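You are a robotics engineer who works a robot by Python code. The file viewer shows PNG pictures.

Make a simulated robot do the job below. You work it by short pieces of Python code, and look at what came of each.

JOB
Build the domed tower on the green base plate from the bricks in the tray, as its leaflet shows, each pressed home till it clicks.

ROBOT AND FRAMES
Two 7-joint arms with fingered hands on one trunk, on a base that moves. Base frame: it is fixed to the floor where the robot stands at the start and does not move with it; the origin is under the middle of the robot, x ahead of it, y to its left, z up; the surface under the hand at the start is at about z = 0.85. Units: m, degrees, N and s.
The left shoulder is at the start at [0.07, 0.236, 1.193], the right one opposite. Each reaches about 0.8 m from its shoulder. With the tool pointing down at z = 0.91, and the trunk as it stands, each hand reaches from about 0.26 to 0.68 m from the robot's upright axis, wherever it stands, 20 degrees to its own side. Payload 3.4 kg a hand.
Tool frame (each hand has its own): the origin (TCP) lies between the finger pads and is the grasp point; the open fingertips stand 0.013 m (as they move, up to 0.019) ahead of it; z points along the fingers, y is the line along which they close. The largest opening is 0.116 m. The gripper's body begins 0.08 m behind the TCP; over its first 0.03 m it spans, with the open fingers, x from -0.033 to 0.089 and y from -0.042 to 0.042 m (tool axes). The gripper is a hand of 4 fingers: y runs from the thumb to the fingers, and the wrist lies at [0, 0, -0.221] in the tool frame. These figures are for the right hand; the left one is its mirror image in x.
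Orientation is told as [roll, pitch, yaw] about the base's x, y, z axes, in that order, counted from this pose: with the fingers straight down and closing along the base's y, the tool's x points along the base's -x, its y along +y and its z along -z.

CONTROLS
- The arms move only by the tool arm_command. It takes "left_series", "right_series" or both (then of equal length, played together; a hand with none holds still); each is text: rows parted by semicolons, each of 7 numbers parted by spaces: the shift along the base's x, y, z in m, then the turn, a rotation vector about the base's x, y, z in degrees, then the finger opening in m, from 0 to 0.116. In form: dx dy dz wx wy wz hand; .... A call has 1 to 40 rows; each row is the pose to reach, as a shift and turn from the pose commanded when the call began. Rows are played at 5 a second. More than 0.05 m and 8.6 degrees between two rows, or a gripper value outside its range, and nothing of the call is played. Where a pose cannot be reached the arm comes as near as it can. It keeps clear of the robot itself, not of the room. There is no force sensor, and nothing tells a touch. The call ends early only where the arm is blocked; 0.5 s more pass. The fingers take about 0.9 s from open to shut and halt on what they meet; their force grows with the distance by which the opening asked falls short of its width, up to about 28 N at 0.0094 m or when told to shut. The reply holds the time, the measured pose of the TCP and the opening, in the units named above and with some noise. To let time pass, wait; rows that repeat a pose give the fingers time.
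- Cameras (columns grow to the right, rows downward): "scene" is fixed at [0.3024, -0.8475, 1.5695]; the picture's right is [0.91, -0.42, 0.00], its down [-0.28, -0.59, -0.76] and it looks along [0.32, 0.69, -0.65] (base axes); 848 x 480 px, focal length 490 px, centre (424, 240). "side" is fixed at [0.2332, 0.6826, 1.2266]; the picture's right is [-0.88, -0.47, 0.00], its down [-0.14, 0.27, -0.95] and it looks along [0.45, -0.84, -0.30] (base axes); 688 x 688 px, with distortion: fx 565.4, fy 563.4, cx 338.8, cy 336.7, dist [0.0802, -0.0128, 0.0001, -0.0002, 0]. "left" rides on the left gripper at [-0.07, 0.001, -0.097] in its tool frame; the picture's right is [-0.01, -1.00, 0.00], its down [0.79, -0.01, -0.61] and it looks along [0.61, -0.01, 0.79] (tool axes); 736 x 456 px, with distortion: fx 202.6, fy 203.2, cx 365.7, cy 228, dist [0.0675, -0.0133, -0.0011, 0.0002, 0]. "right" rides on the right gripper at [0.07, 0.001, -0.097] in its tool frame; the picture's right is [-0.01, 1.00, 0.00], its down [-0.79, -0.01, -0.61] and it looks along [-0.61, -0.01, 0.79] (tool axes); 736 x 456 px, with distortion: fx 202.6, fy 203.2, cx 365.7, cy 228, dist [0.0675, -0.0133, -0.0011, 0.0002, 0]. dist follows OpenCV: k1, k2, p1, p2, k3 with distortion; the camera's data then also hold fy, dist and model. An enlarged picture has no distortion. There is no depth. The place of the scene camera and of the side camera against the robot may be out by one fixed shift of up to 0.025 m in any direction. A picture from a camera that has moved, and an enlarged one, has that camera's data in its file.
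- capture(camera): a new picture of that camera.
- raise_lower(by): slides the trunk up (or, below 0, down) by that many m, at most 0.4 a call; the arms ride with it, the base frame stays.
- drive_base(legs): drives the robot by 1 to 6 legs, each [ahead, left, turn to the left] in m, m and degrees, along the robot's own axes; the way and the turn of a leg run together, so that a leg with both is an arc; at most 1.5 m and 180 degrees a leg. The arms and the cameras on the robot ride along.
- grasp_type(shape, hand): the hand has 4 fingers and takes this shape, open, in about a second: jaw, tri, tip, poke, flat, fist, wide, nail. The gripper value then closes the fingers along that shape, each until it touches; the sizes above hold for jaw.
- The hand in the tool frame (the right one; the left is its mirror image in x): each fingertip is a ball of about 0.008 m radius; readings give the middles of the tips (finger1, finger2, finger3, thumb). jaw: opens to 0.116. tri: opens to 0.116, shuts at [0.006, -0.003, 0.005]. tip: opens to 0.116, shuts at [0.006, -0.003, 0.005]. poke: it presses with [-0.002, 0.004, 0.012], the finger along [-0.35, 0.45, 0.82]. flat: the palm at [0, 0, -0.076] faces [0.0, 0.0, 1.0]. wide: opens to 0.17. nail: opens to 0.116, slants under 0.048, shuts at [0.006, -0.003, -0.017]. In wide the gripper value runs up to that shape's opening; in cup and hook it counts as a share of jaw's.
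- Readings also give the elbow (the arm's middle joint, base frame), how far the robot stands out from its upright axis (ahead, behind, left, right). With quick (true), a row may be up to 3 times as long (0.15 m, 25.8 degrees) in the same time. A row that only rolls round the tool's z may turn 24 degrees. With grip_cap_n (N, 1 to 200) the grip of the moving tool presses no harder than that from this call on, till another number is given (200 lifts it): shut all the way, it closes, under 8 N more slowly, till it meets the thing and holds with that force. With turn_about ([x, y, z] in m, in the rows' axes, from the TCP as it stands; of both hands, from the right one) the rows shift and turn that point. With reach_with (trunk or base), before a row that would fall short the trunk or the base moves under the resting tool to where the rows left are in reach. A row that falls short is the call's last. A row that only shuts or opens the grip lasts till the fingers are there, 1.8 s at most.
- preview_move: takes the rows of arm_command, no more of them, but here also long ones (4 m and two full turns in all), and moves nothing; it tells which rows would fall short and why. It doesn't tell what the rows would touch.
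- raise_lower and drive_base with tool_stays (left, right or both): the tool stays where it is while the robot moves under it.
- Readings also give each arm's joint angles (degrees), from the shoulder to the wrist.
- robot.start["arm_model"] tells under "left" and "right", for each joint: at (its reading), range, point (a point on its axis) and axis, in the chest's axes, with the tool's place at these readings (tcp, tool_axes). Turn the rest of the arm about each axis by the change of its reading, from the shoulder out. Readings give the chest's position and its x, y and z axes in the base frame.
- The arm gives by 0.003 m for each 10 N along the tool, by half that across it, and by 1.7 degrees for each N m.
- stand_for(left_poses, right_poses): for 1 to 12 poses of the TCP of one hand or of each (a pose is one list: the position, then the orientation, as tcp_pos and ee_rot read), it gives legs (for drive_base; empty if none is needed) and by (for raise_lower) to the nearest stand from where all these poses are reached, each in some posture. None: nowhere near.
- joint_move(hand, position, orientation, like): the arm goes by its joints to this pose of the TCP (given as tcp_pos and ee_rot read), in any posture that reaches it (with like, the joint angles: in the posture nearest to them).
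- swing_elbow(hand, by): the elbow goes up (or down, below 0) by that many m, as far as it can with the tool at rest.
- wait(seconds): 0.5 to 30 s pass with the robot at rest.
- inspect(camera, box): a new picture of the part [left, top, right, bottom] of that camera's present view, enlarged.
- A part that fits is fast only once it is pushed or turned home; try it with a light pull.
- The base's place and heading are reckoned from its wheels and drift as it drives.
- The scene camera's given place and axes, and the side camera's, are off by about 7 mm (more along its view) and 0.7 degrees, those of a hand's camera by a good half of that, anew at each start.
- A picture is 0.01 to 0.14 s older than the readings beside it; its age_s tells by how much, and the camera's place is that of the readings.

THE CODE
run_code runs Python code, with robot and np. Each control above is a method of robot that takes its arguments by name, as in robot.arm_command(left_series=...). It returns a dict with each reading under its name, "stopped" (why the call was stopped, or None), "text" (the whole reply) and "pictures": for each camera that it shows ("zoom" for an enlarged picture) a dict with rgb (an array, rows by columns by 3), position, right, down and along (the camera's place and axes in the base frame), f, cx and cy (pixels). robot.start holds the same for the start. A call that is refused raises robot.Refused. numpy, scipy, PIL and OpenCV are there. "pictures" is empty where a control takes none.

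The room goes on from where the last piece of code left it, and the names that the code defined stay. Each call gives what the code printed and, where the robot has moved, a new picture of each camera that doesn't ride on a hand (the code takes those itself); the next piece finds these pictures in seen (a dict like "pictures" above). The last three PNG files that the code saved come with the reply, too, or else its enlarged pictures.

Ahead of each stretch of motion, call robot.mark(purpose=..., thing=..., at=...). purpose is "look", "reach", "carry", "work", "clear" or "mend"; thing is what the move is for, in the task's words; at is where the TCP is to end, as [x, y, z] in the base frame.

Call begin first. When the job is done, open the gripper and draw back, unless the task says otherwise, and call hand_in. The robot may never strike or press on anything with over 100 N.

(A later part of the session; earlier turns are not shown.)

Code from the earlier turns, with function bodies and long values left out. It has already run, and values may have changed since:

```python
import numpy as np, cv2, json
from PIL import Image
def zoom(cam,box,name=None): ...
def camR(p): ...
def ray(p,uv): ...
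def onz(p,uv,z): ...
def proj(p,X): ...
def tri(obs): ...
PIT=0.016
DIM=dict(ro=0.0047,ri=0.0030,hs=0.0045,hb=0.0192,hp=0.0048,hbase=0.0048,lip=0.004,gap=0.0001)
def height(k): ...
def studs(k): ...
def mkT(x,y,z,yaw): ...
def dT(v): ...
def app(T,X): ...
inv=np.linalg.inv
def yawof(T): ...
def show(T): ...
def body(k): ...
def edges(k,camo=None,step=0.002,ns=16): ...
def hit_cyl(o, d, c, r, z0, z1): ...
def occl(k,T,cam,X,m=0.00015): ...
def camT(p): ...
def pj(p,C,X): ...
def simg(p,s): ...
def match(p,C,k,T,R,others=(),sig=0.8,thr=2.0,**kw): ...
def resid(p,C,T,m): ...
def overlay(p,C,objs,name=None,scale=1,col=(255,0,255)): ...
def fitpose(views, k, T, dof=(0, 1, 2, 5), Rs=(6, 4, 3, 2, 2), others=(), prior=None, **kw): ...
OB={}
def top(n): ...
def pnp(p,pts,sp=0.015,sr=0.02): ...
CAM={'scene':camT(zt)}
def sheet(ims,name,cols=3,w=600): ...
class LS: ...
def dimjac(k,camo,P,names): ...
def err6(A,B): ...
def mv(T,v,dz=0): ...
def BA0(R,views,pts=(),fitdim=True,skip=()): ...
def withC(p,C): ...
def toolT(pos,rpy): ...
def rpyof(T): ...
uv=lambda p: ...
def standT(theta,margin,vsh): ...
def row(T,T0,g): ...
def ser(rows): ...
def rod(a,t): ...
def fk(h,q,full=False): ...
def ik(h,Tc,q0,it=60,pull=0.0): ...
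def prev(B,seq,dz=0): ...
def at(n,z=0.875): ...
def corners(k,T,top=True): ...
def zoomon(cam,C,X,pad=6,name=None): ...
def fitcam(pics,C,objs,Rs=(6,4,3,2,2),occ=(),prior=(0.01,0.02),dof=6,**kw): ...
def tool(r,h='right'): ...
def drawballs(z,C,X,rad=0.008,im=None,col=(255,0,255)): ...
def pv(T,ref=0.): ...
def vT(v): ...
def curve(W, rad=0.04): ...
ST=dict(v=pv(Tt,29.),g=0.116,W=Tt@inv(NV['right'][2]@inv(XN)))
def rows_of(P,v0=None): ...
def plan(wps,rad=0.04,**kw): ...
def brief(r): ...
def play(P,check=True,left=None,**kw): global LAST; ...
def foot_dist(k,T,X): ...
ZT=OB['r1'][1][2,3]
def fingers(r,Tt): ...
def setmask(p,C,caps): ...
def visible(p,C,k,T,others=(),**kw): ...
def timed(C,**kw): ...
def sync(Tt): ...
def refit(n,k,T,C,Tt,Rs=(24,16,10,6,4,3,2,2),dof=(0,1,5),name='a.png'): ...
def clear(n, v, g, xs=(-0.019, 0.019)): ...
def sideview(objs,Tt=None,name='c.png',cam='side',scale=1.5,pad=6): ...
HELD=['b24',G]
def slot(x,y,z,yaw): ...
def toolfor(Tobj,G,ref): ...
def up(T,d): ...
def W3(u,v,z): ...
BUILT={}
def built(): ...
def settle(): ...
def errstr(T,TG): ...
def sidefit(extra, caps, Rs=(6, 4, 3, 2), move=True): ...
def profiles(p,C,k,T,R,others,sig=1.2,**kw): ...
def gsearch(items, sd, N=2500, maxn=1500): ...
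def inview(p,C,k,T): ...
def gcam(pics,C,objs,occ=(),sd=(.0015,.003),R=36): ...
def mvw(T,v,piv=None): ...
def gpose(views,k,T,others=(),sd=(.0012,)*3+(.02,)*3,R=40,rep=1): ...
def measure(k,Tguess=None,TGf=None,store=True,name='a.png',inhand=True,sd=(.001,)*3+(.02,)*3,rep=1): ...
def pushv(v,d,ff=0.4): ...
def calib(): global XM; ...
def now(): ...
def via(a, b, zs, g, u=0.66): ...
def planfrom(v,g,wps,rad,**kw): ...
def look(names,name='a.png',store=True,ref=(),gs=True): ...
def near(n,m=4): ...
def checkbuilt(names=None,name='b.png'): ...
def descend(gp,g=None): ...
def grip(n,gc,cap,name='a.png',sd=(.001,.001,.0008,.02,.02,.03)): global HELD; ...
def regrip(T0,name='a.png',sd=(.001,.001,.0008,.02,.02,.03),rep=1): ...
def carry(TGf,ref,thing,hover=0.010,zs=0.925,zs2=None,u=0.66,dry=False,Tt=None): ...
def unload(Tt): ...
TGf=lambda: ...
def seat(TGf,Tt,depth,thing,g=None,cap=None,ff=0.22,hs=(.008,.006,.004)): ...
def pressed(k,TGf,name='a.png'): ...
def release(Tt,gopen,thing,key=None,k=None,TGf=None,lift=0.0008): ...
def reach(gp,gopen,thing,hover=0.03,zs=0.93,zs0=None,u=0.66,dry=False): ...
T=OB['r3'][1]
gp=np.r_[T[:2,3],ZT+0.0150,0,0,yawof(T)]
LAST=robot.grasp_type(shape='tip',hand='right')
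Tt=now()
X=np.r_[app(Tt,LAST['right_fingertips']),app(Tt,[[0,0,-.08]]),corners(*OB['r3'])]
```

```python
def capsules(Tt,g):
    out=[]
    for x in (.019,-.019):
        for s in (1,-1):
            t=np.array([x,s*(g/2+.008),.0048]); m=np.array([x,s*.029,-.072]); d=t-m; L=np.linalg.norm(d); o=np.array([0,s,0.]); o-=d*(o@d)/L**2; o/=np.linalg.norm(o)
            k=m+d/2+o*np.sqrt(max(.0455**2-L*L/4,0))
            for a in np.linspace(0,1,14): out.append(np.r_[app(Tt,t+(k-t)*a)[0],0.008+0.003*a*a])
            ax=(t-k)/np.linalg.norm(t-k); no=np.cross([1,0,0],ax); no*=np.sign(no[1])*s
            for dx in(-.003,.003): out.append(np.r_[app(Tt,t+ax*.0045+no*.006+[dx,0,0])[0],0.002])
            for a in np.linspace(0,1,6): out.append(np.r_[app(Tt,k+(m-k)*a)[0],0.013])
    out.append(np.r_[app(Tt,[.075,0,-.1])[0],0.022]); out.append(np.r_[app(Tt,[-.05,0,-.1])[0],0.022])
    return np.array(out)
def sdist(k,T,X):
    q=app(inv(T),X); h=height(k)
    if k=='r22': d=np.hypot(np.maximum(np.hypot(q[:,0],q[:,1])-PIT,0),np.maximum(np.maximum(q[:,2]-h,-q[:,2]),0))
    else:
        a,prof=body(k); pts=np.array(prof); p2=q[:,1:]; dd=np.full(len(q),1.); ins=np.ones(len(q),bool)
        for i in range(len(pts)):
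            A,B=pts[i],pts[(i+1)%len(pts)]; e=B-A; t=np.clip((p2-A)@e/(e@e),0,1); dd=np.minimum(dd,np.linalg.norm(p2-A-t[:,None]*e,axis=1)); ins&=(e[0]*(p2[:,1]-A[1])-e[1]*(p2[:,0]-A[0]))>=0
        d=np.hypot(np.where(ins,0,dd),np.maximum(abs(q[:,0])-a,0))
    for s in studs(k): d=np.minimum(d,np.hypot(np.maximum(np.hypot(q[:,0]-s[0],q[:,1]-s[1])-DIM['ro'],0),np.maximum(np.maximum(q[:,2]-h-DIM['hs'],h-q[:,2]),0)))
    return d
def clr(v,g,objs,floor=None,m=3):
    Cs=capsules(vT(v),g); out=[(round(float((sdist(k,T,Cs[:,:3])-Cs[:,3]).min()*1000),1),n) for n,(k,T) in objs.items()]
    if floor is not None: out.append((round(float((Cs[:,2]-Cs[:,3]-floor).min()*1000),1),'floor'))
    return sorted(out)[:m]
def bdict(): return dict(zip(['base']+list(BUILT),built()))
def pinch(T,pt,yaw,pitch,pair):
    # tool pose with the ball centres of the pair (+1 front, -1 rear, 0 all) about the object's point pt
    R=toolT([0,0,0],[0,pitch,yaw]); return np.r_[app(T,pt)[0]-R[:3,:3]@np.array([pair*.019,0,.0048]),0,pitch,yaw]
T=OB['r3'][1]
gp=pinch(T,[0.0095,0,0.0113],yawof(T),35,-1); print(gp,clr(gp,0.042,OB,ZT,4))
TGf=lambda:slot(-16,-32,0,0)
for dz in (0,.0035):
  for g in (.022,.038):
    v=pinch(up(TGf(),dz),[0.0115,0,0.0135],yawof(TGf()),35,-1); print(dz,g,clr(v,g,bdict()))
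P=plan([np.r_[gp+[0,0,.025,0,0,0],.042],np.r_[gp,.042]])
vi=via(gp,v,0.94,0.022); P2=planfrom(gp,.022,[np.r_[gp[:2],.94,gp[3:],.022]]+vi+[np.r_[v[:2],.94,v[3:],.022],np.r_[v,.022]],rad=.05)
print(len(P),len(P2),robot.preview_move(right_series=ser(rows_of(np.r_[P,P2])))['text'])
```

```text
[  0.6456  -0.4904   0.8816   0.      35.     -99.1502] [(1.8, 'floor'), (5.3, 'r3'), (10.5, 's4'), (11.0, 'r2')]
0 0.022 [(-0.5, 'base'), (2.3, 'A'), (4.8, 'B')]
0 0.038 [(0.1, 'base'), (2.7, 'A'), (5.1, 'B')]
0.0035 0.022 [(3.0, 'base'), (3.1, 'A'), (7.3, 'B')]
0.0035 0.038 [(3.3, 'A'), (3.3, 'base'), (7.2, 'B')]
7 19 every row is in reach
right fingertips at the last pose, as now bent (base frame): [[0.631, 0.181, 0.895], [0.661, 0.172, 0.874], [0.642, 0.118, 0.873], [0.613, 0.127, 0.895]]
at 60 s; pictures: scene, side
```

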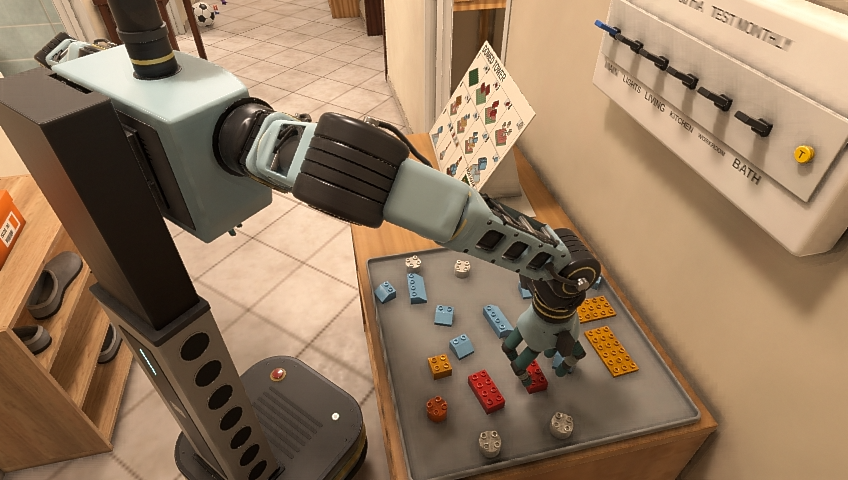

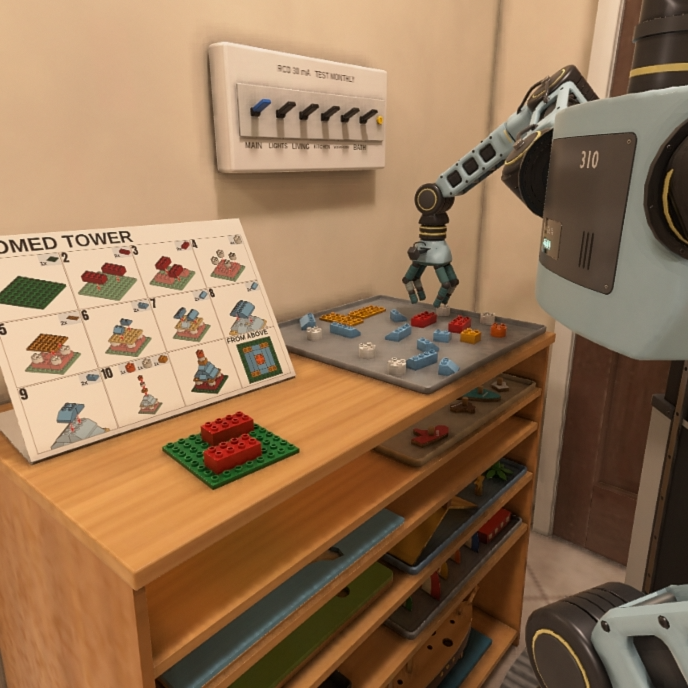

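```python
Z,C,Cn,Tt=look(near('r3'),name=None,store=False); sync(Tt)
gp=pinch(OB['r3'][1],[0.0100,0,0.0118],yawof(OB['r3'][1]),35,-1)
robot.mark(purpose='reach',thing='red 2x4 brick (step 3)',at=list(gp[:3]))
P=plan([np.r_[gp+[0,0,.027,0,0,0],.042],np.r_[gp,.042]],v=0.012,rad=0.004,ramp=(1,2)); print(P[:,2],P[:,4])
play(P)
Z,C,Cn,Tt=look(near('r3'))
print((app(inv(OB['r3'][1]),app(Tt,LAST['right_fingertips']))*1000).round(1))
```

```text
cam vs guess [ 0.21  0.32 -0.37  0.04 -0.09  0.06] 0.415 {'n': 1153, 'med': 0.41, 'sd': array([0.09, 0.09, 0.04, 0.03, 0.03, 0.02])}
tool-cmd [-2.16 -0.89 -0.62  0.01  0.03  0.06]
[0.9115 0.9109 0.9103 0.9097 0.9061 0.8945 0.8863 0.8821] [ 5.0475 12.572  20.0964 27.6208 34.8755 35.     35.     35.    ]
t 62.1 stopped None tcp [0.652, -0.4937, 0.8812] [0.1, 35.0, -99.4] gap 0.0412 q [78.7, 118.1, -114.4, 68.9, 143.9, -75.2, -30.7] chest z 1.1971
 tips [[0.0191, 0.0287, 0.0054], [-0.019, 0.0289, 0.0053], [-0.0189, -0.0291, 0.0054], [0.0182, -0.0288, 0.0042]]
["right joints allow a turn about the tool's z of: [210.0, -150.0]"]
cam vs guess [-0.9   0.84  0.73  0.04  0.19  0.06] 0.379 {'n': 485, 'med': 0.49, 'sd': array([0.13, 0.36, 0.11, 0.16, 0.06, 0.03])}
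tool-cmd [ 0.64  0.18  0.04  0.22  0.06 -0.17]
[[-21.7  29.4  33.3]
 [  9.6  29.5  11.5]
 [  9.1 -28.5  11.3]
 [-20.5 -28.1  33.6]]
at 62 s; pictures: scene, side, a.png
```

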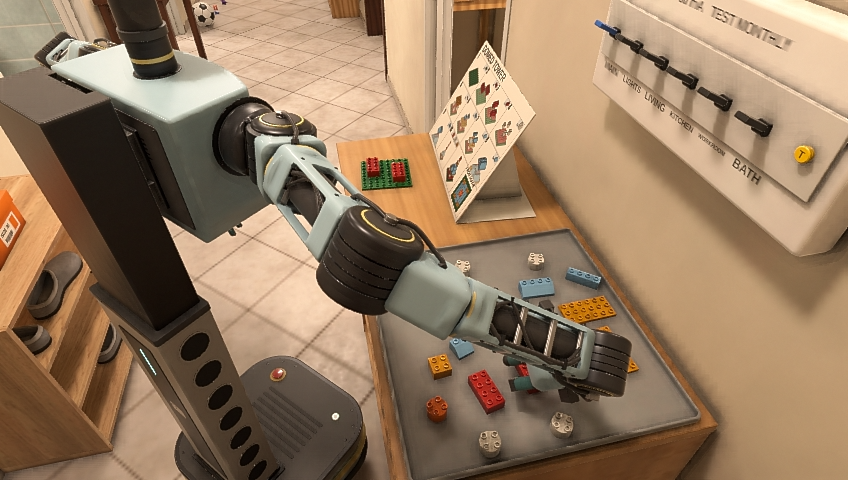

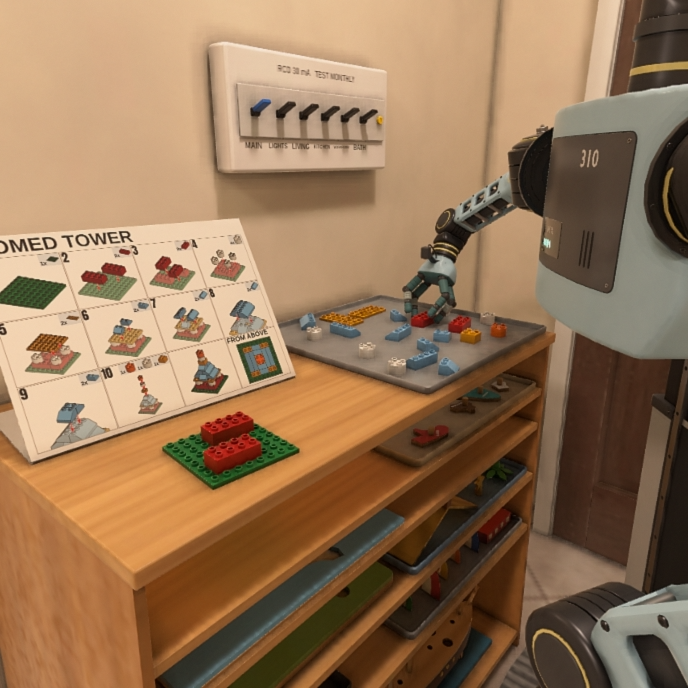

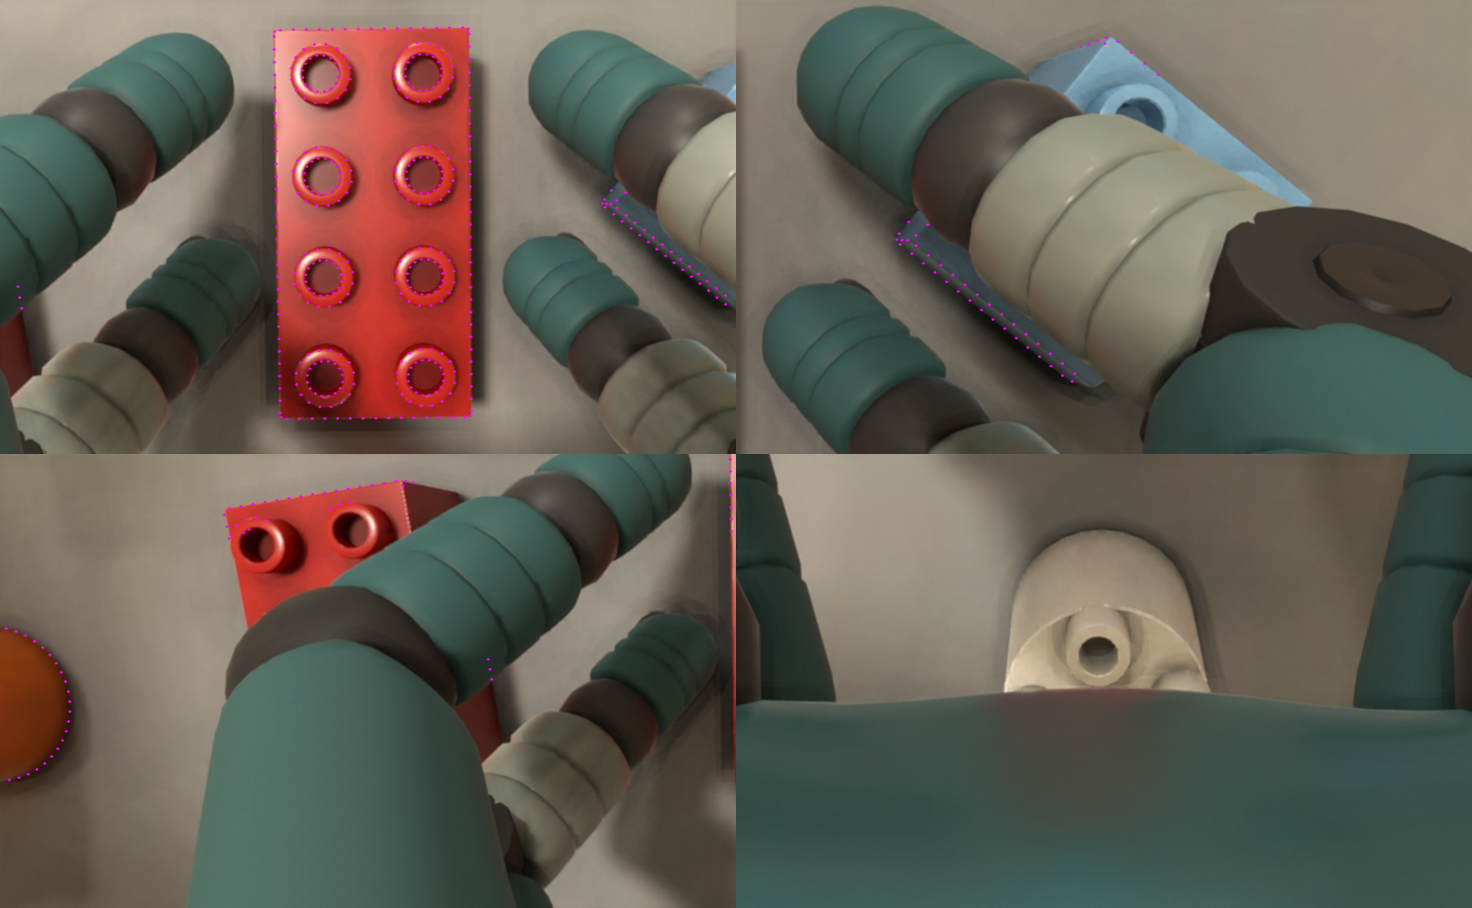

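```python
sync(Tt); v=ST['v'].copy(); v[:3]+=OB['r3'][1][:3,0]*0.0012
play([np.r_[v,0.042],np.r_[v,0.022]],check=False,grip_cap_n=1)
k,T0=OB.pop('r3'); HELD=[k,None,'r3',T0]
T,Tt=regrip(T0)
```

```text
t 63.4 stopped None tcp [0.6513, -0.4955, 0.8834] [0.0, 34.9, -99.5] gap 0.0241 q [78.7, 118.1, -114.2, 68.6, 143.8, -75.5, -30.8] chest z 1.1971
 tips [[0.0196, 0.0203, 0.0042], [-0.0189, 0.0223, 0.0054], [-0.0191, -0.0211, 0.0039], [0.0185, -0.0189, 0.004]]
["right joints allow a turn about the tool's z of: [210.0, -150.0]"]
moved d(mm) -0.10 0.63 -0.30  rot 0.24 -0.20 0.32 0.402 [(384, 385, 0.49)]
in hand [-0.0170 0.0003 0.0225 | 179.81 34.69 179.27] tool-cmd [-0.87 -0.01  1.19 -0.22 -0.17 -0.11]
[[-19.5, 20.4, 35.8], [11.5, 22.0, 12.9], [12.1, -21.4, 14.2], [-18.9, -18.8, 35.5]]
at 63 s; pictures: scene, side, a.png
```

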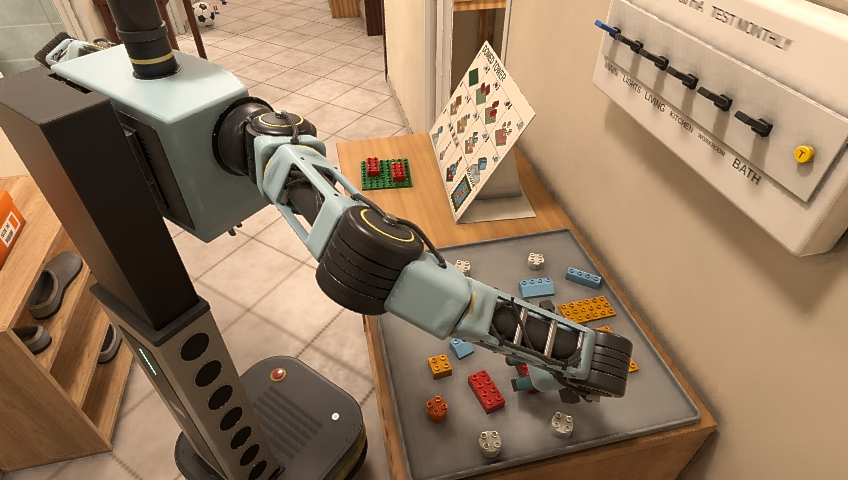

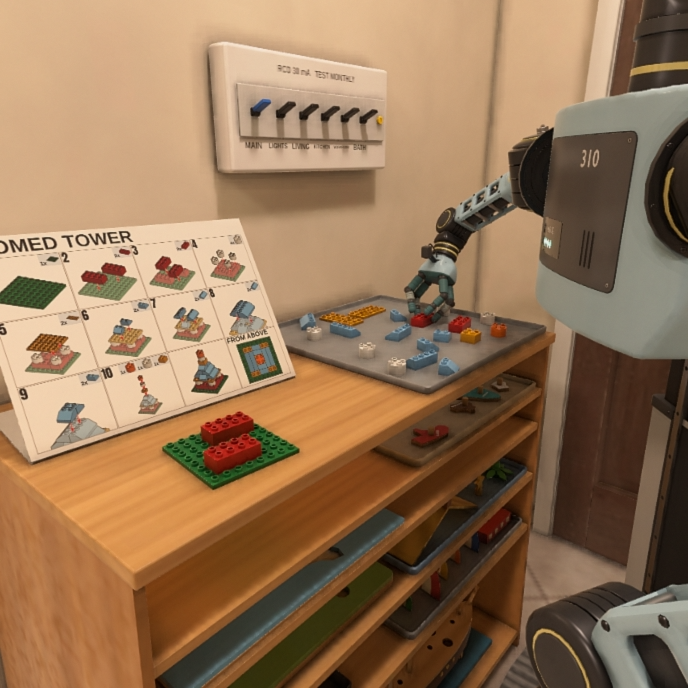

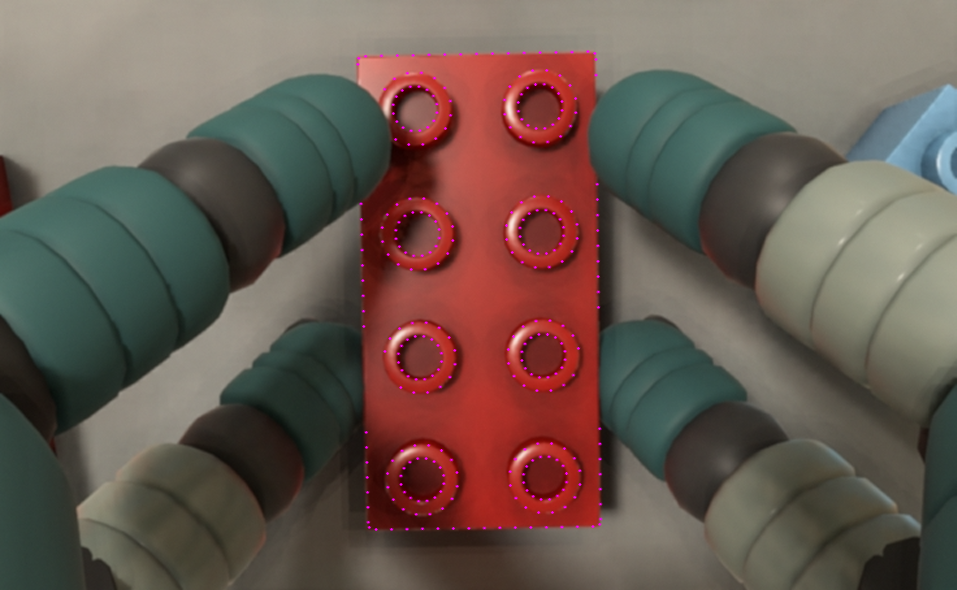

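```python
play([np.r_[ST['v'],0.018]],check=False,grip_cap_n=4)
T,Tt=regrip(T)
```

```text
t 64.5 stopped None tcp [0.6499, -0.4972, 0.885] [0.1, 34.7, -99.6] gap 0.0207 q [78.5, 118.2, -114.0, 68.6, 143.7, -75.6, -30.7] chest z 1.1957
 tips [[0.0193, 0.012, 0.0023], [-0.0186, 0.0188, 0.005], [-0.0195, -0.0201, 0.0038], [0.0176, -0.0143, 0.0031]]
["right joints allow a turn about the tool's z of: [210.0, -150.0]"]
moved d(mm) -0.05 -1.17 0.28  rot -0.22 0.73 -0.40 0.392 [(309, 312, 0.44)]
in hand [-0.0176 0.0002 0.0237 | 179.41 34.70 179.90] tool-cmd [-1.28 -1.29  2.79 -0.21 -0.26  0.01]
[[-18.1, 11.5, 38.7], [11.5, 18.4, 14.9], [12.9, -20.5, 15.1], [-17.2, -14.8, 36.8]]
at 65 s; pictures: scene, side, a.png
```

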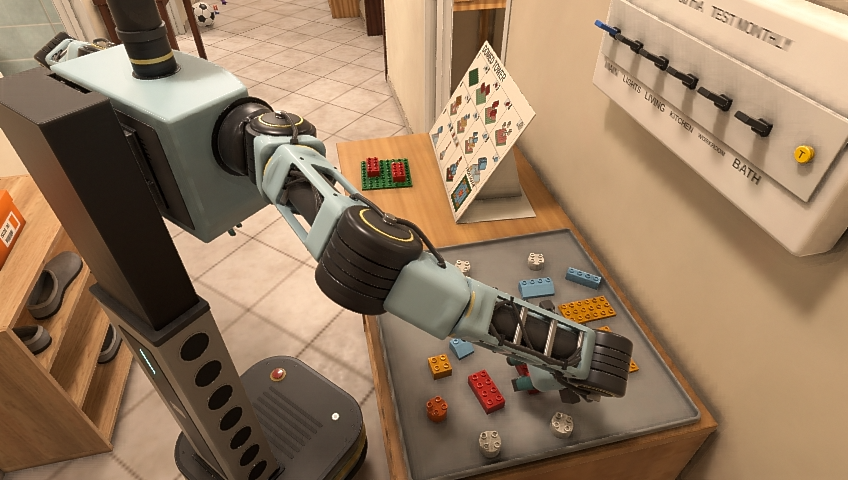

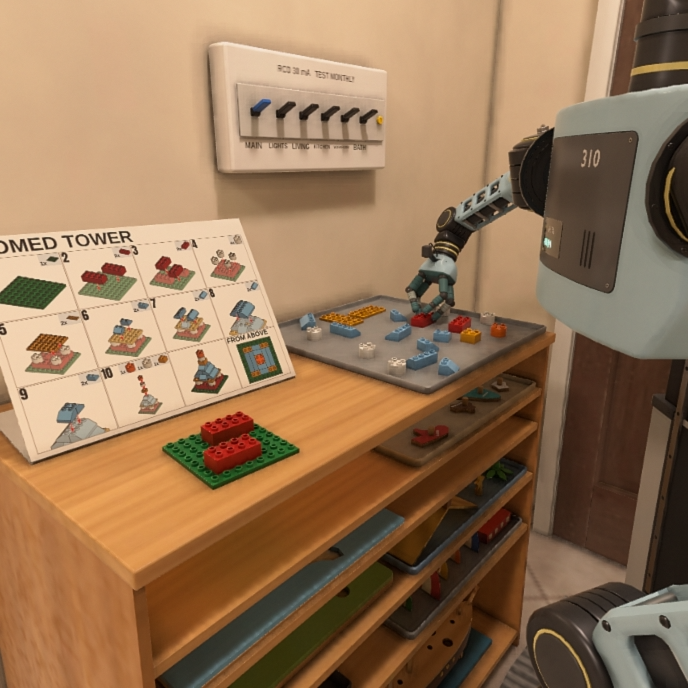

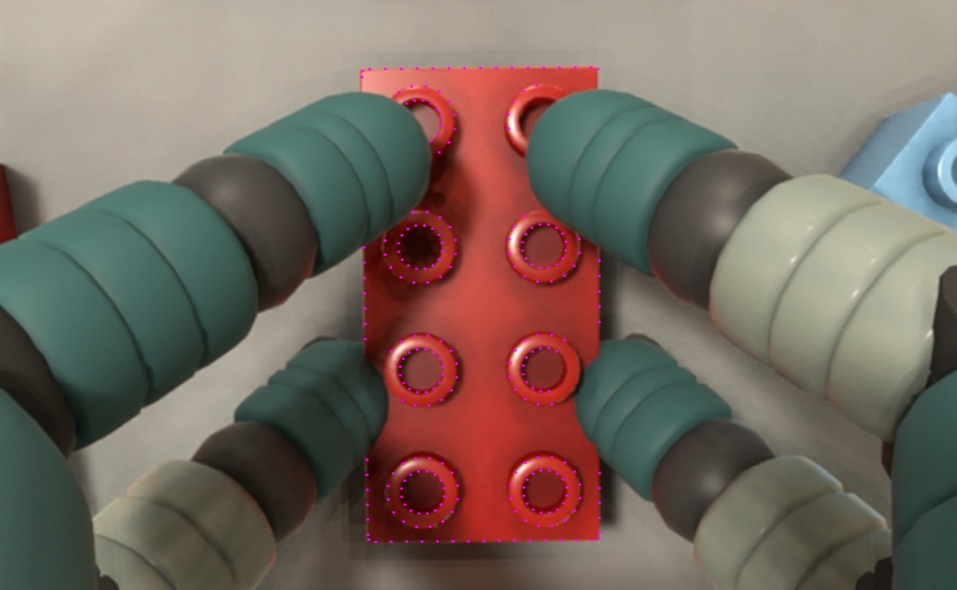

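```python
carry(TGf,-18,'red 2x4 brick (step 3)',hover=0.027,zs=0.935,u=0.64)
T,Tt=measure('b24',TGf=TGf,sd=(.001,.001,.001,.04,.04,.03)); print((app(inv(T),app(Tt,LAST['right_fingertips']))*1000).round(1).tolist())
```

```text
rows 20 to [  0.6354   0.1508   0.9131   0.6481  34.6994 -18.527 ]
t 69.9 stopped None tcp [0.6395, 0.1475, 0.9135] [0.7, 34.6, -18.9] gap 0.0174 q [76.0, 28.9, -85.2, 72.5, 113.7, -84.0, -2.2] chest z 1.191
 tips [[0.0187, 0.0174, 0.0049], [-0.0187, 0.0182, 0.0053], [-0.0187, -0.0177, 0.0047], [0.0183, -0.0174, 0.0051]]
["right joints allow a turn about the tool's z of: [180.0, -170.0]"]
plate d(mm) -0.08 0.04 0.00  rot 0.00 0.00 -0.00 [(748, 768, 0.14)]
cam vs guess [ 0.28  0.18 -0.83 -0.18  0.27 -0.01] 0.331 {'n': 1409, 'med': 0.51, 'sd': array([0.2 , 0.18, 0.07, 0.06, 0.07, 0.02])}
OFFSET  : d(mm) 0.70 0.24 25.80  rot 0.46 -4.48 -0.42 0.363 [(341, 343, 0.56), (290, 293, 0.15)]
tool-cmd [-0.87 -0.24  0.4   0.23 -0.09 -0.07]
in hand [-0.0196 0.0009 0.0242 | 179.83 39.09 -179.86]
[[-17.6, 16.3, 39.2], [11.2, 17.3, 15.3], [11.6, -18.6, 15.6], [-17.4, -18.5, 38.7]]
at 70 s; pictures: scene, side, a.png
```

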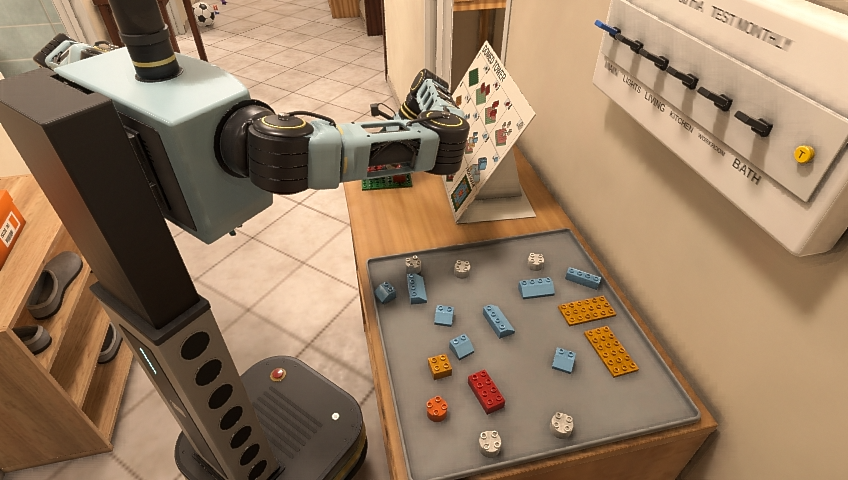

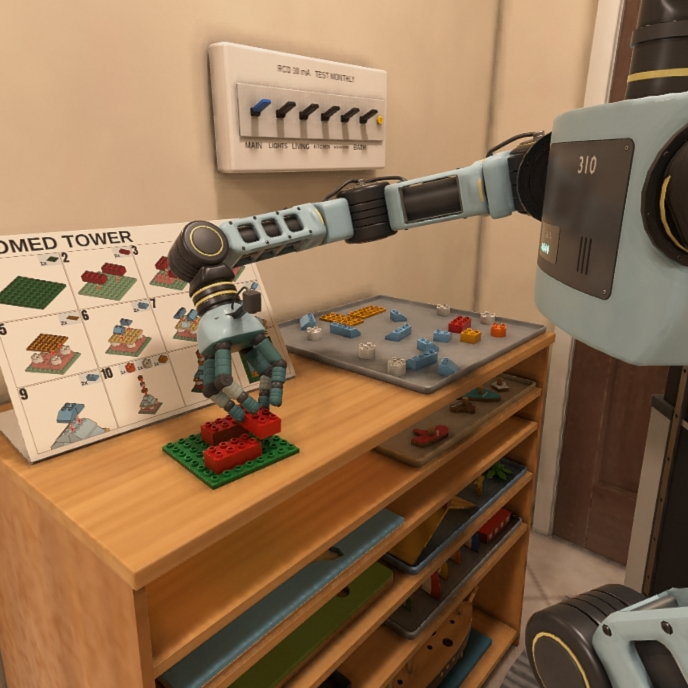

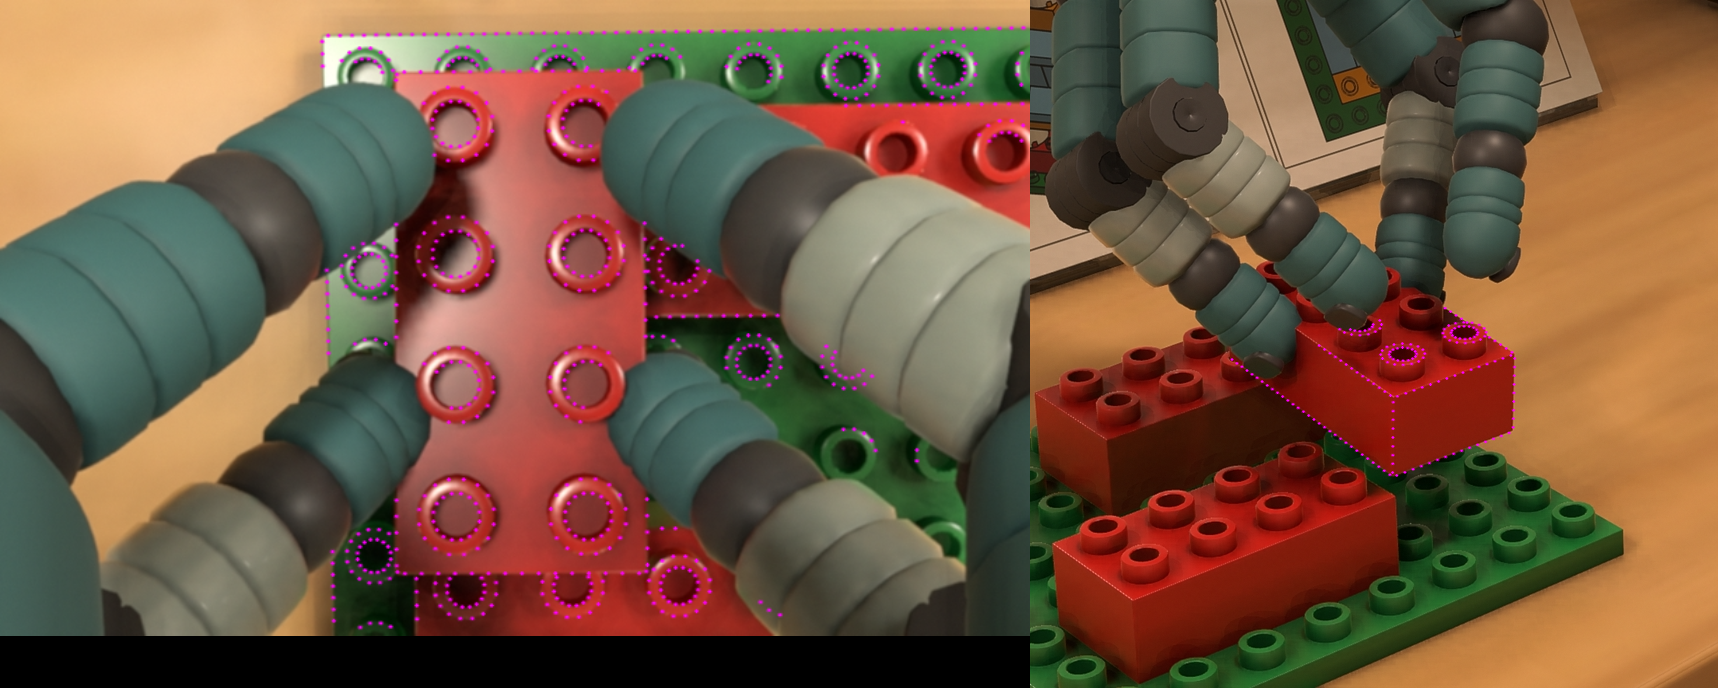

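```python
def lower(TGf,Tt,thing,bias=(0,0),hs=(.024,.018,.012,.008,.006,.004),depth=0.003,ff=0.22,fade=(.008,.0055)):
    sync(Tt); vs=toolfor(TGf(),HELD[1],ST['v'][5]); vc=vs+[0,0,.004,0,0,0]; g=ST['g']
    b=np.r_[OB['base'][1][:3,:3]@np.r_[np.array(bias)*1e-3,0],0,0,0]
    P=[np.r_[vs+[0,0,d,0,0,0]+b*np.clip((d-fade[1])/(fade[0]-fade[1]),0,1),g] for d in hs]
    if depth>0: P+=[np.r_[pushv(vc,d,ff),g] for d in np.linspace(0,depth,int(np.ceil(depth/0.0027))+1)[1:]]
    ST['vs']=vs; ST['vc']=vc; ST['depth']=depth
    robot.mark(purpose='carry',thing=thing,at=list(vs[:3])); play(np.array(P),check=False)
def more(depth,thing,ff=0.22,g=None,cap=None):
    d0=ST['depth']; g=ST['g'] if g is None else g; v0=ST['v'].copy()
    P=[np.r_[pushv(v0,d,ff),g] for d in np.linspace(0,depth-d0,int(np.ceil((depth-d0)/0.0027))+1)[1:]]; ST['depth']=depth
    robot.mark(purpose='work',thing=thing,at=list(ST['vs'][:3])); play(np.array(P),check=False,**({} if cap is None else dict(grip_cap_n=cap)))
def pressed(k,TGf,name='a.png',h=0.0015,sd=(.0006,.0006,.002,.02,.02,.01)):
    T,Tt=measure(k,Tguess=up(TGf(),h),TGf=TGf,store=False,sd=sd,name=name)
    print((app(inv(T),app(Tt,LAST['right_fingertips']))*1000).round(1).tolist()); return T,Tt
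print(clr(toolfor(up(TGf(),.003),HELD[1],-18),0.018,bdict()))
lower(TGf,Tt,'red 2x4 brick (step 3)',bias=(-1.1,-0.8),hs=(.026,.023,.018,.013,.009,.007,.0055,.004),depth=0.003)
T,Tt=pressed('b24',TGf,h=0.0035)
```

```text
[(3.0, 'A'), (4.5, 'base'), (7.2, 'B')]
t 72.5 stopped None tcp [0.6428, 0.1465, 0.8914] [-0.1, 39.1, -18.8] gap 0.0174 q [72.4, 26.0, -84.2, 64.5, 115.6, -85.9, -8.3] chest z 1.1901
 tips [[0.0187, 0.0174, 0.0049], [-0.0187, 0.0182, 0.0053], [-0.0187, -0.0177, 0.0047], [0.0183, -0.0174, 0.0051]]
["right joints allow a turn about the tool's z of: [200.0, -160.0]"]
plate d(mm) 0.57 -0.24 0.00  rot 0.00 0.00 0.22 [(650, 657, 0.13)]
  plate pose updated
cam vs guess [ 1.25 -0.71 -0.13 -0.14  0.14  0.09] 0.345 {'n': 1394, 'med': 0.53, 'sd': array([0.14, 0.13, 0.05, 0.05, 0.05, 0.02])}
OFFSET  : d(mm) -0.01 -0.01 3.77  rot -0.34 0.19 0.03 0.377 [(336, 340, 0.44), (230, 230, 0.15)]
tool-cmd [ 0.03 -0.37  2.11 -0.36 -0.19 -0.1 ]
in hand [-0.0192 0.0006 0.0237 | 179.67 38.71 179.98]
[[-17.8, 16.6, 38.5], [11.2, 17.5, 14.8], [11.5, -18.4, 15.0], [-17.6, -18.2, 37.9]]
at 73 s; pictures: scene, side, a.png
```

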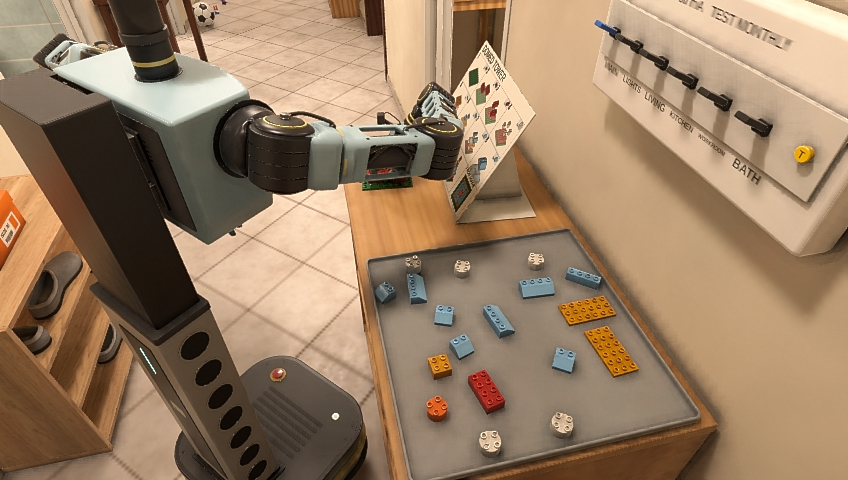

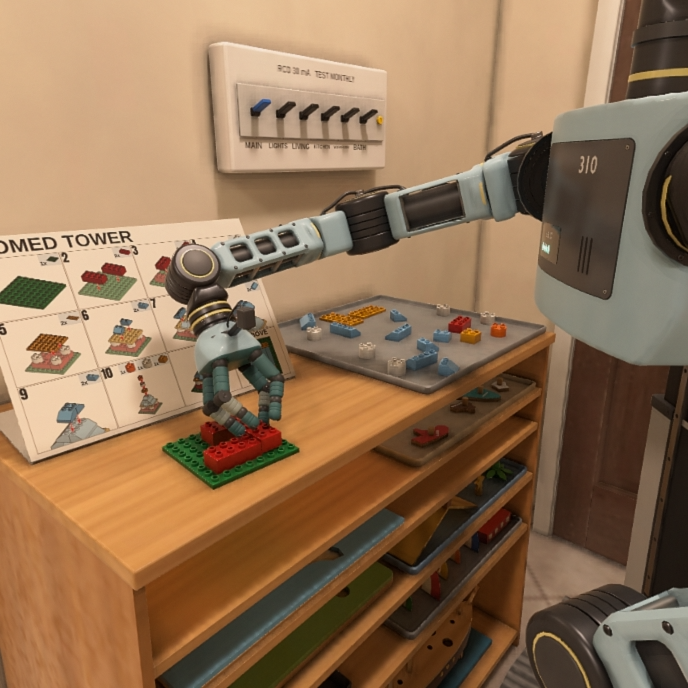

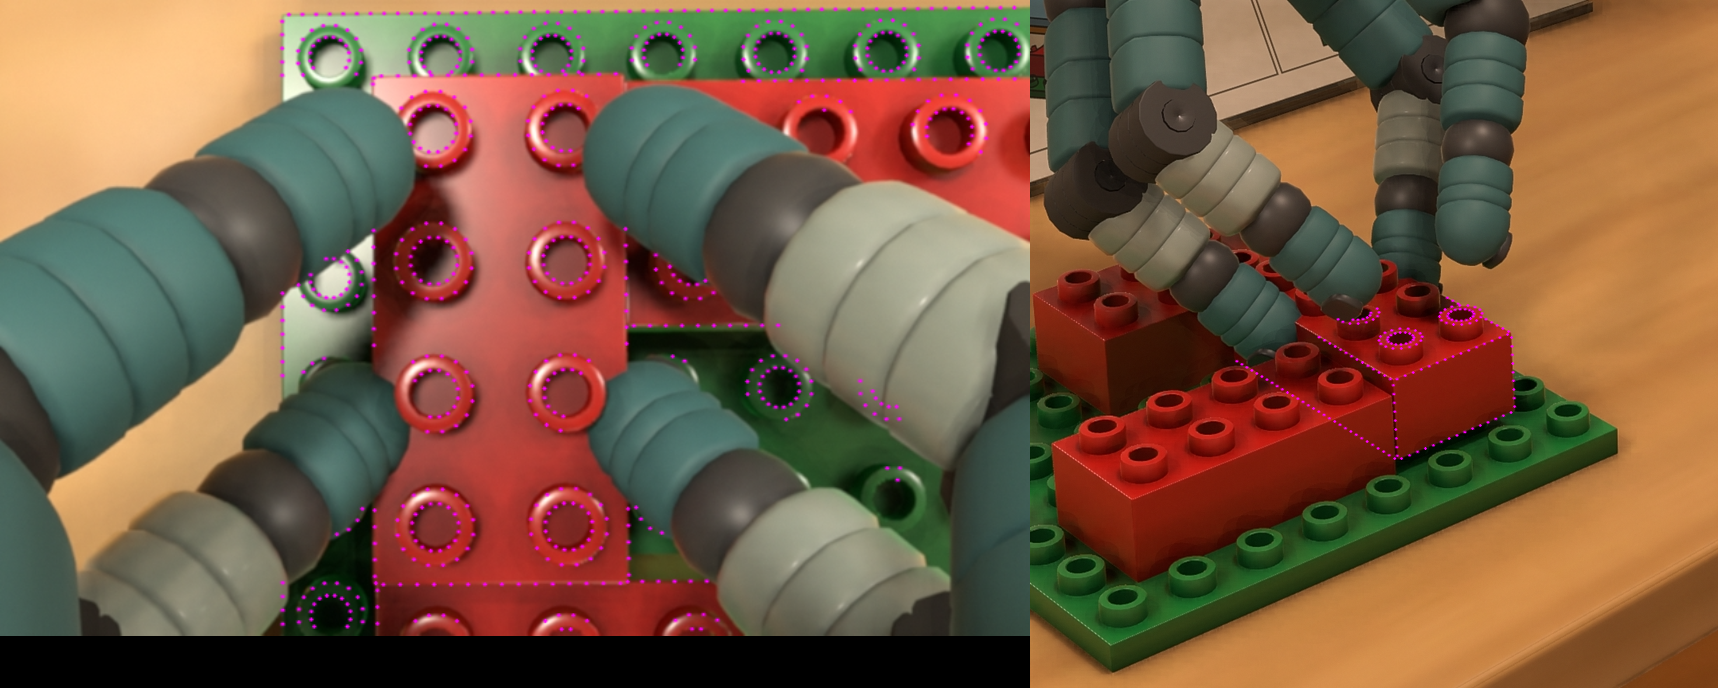

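```python
more(0.0135,'red 2x4 brick (step 3)',cap=10,ff=0.18)
T,Tt=pressed('b24',TGf,h=0.0018)
```

```text
t 73.9 stopped None tcp [0.6452, 0.1486, 0.8848] [-0.2, 39.1, -18.7] gap 0.0173 q [71.7, 25.0, -84.1, 62.2, 115.3, -86.0, -9.7] chest z 1.1911
 tips [[0.0187, 0.0174, 0.0049], [-0.0185, 0.017, 0.0044], [-0.019, -0.0192, 0.0052], [0.0183, -0.0174, 0.0051]]
["right joints allow a turn about the tool's z of: [190.0, -160.0]"]
plate d(mm) -0.02 0.03 0.00  rot 0.00 0.00 -0.00 [(650, 656, 0.13)]
cam vs guess [-0.56  1.16 -1.08  0.07  0.1   0.04] 0.352 {'n': 1360, 'med': 0.62, 'sd': array([0.13, 0.15, 0.05, 0.06, 0.05, 0.02])}
OFFSET  : d(mm) -0.04 0.02 3.16  rot -0.62 1.55 -0.01 0.361 [(341, 343, 0.48), (203, 203, 0.19)]
tool-cmd [-0.28 -0.59  6.06 -0.36  0.1  -0.06]
in hand [-0.0146 -0.0003 0.0198 | 179.45 37.64 -179.92]
[[-17.2, 17.3, 32.3], [12.5, 17.2, 10.0], [12.5, -19.0, 8.7], [-17.0, -17.5, 31.5]]
at 74 s; pictures: scene, side, a.png
```

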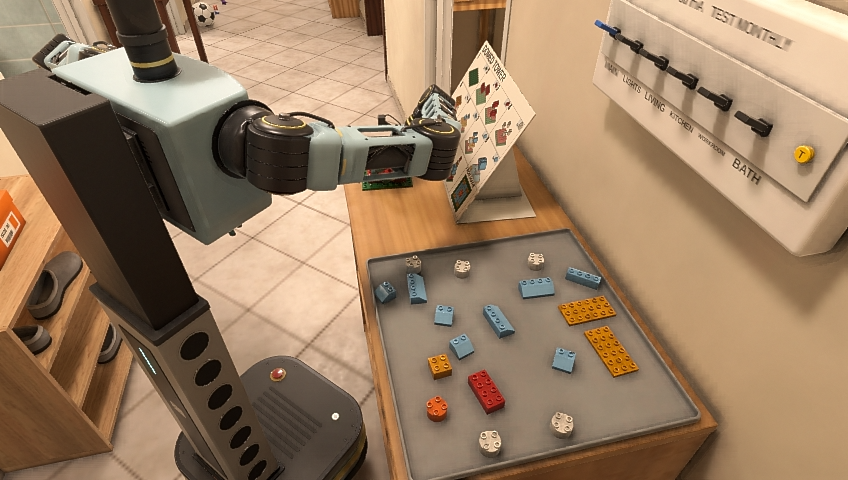

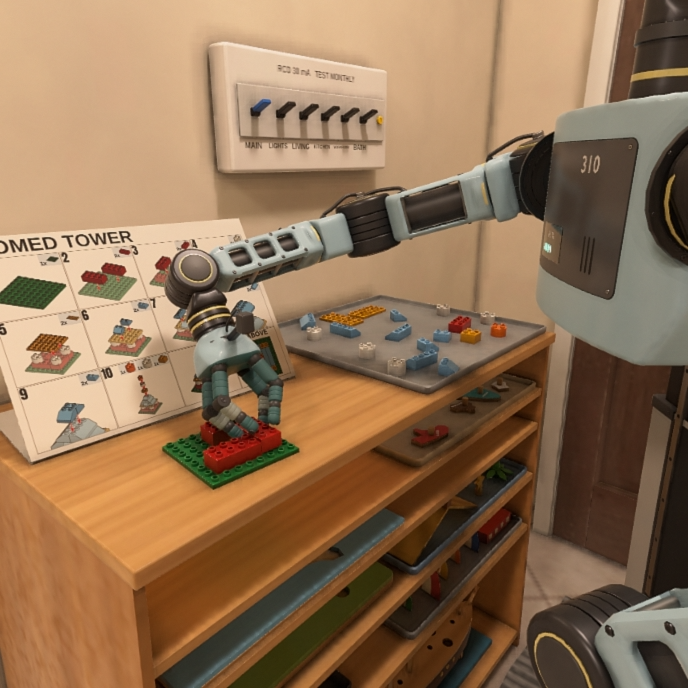

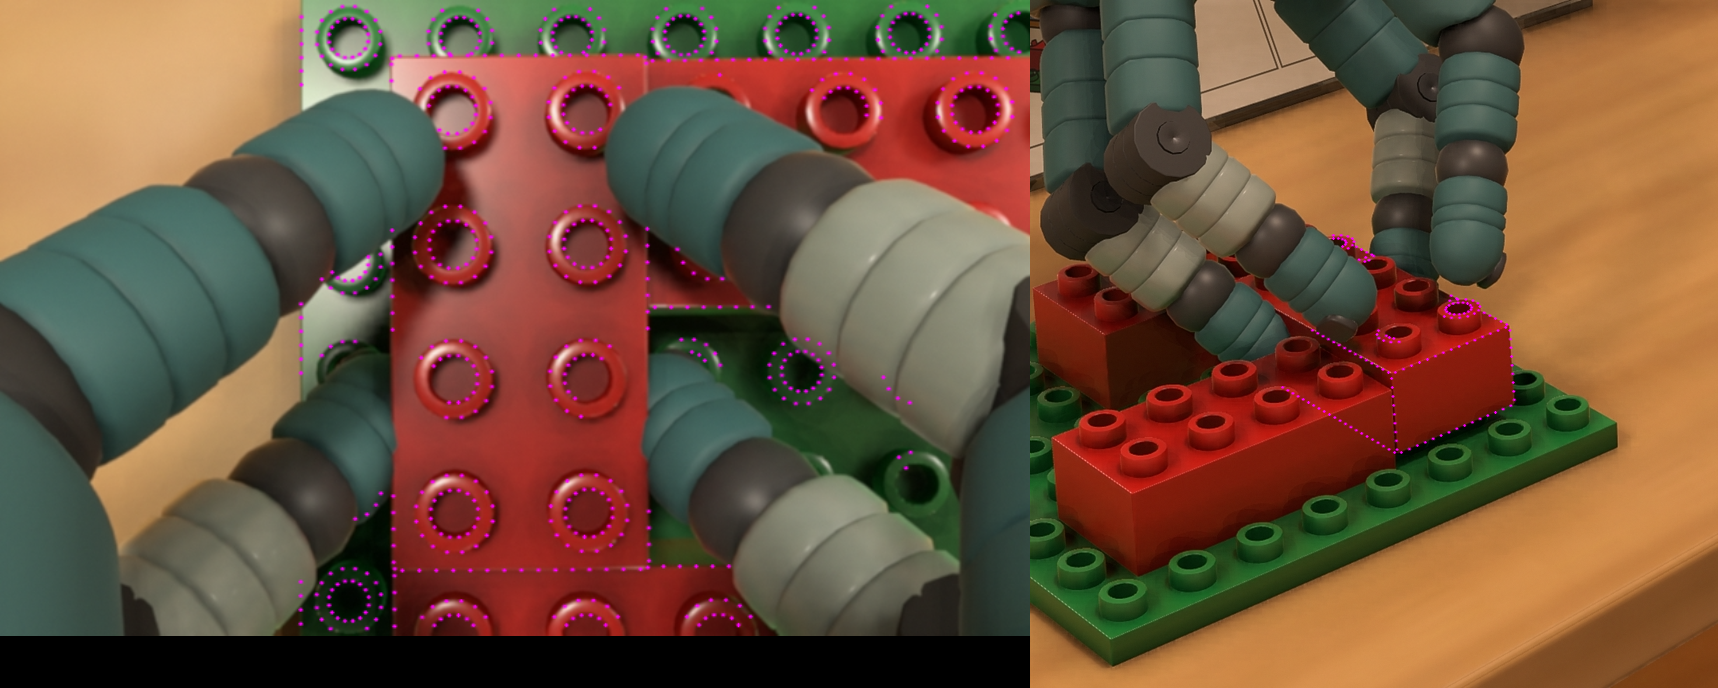

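```python
release(Tt,0.037,'red 2x4 brick (step 3)',lift=0.001)
def presstop(Tobj,k,yaw,thing,depth,pt=(0,0),g=0.002,pitch=0,pair=0,zup=0.05,h0=0.0035,ff=0.22,cap=1,dry=False,skip=()):
    # Tobj: seated pose. Lift out, close, come down on the top and press
    ob=bdict(); ob['it']=(k,up(Tobj,h0))
    v=pinch(Tobj,[*pt,height(k)+0.025],yaw,pitch,pair)
    while clr(v,g,{'it':ob['it']})[0][0]>0.0: v[2]-=0.0002
    v0=ST['v'].copy(); g0=ST['g']; zt=max(v0[2]+zup,v[2]+0.006)
    P1=plan([np.r_[v0[:2],zt,v0[3:],g0],np.r_[v[:2],max(v[2]+0.007,(zt+v[2])/2),v[3:],g0]],rad=0.008,v=0.012,ramp=(1,1))
    for i in range(len(P1)):
        if all(clr(p[:6],g,ob)[0][0]>1.0 and clr(p[:6],(g+g0)/2,ob)[0][0]>1.0 for p in P1[max(0,i-1):]): P1[i:,6]=g; break
    else: P1=np.r_[P1,[P1[-1]],[np.r_[P1[-1,:6],g]]]
    P2=[np.r_[v+[0,0,d,0,0,0],g] for d in (.003,0)]+[np.r_[pushv(v,d,ff),g] for d in np.linspace(0,depth,int(np.ceil(depth/0.003))+1)[1:]]
    P=np.r_[P1,P2]; print([(clr(p[:6],p[6],ob)[0],p[6]) for p in P[:len(P1)+1]])
    if dry: print(robot.preview_move(right_series=ser(rows_of(P)))['text']); return
    ST['vs']=v; ST['depth']=depth
    robot.mark(purpose='work',thing=thing,at=list(v[:3]-[0,0,h0])); play(P,grip_cap_n=cap)
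presstop(TGf(),'b24',yawof(TGf()),'red 2x4 brick (step 3)',0.015,zup=0.024,dry=True)
```

```text
t 76.0 stopped None tcp [0.6459, 0.1487, 0.8857] [-0.2, 39.3, -18.8] gap 0.035 q [71.7, 25.6, -83.9, 63.5, 115.2, -85.9, -9.1] chest z 1.1905
 tips [[0.0188, 0.0254, 0.0044], [-0.0191, 0.0207, 0.003], [-0.0186, -0.0209, 0.0033], [0.0176, -0.0276, 0.0046]]
["right joints allow a turn about the tool's z of: [190.0, -160.0]"]
[((2.4, 'it'), np.float64(0.037)), ((5.3, 'it'), np.float64(0.037)), ((8.8, 'it'), np.float64(0.037)), ((10.6, 'it'), np.float64(0.037)), ((3.2, 'it'), np.float64(0.002)), ((4.4, 'it'), np.float64(0.002)), ((6.0, 'it'), np.float64(0.002)), ((7.0, 'it'), np.float64(0.002)), ((3.0, 'it'), np.float64(0.002))]
every row is in reach
right fingertips at the last pose, as now bent (base frame): [[0.637, 0.18, 0.878], [0.671, 0.163, 0.88], [0.658, 0.123, 0.88], [0.621, 0.13, 0.878]]
at 76 s; pictures: scene, side
```

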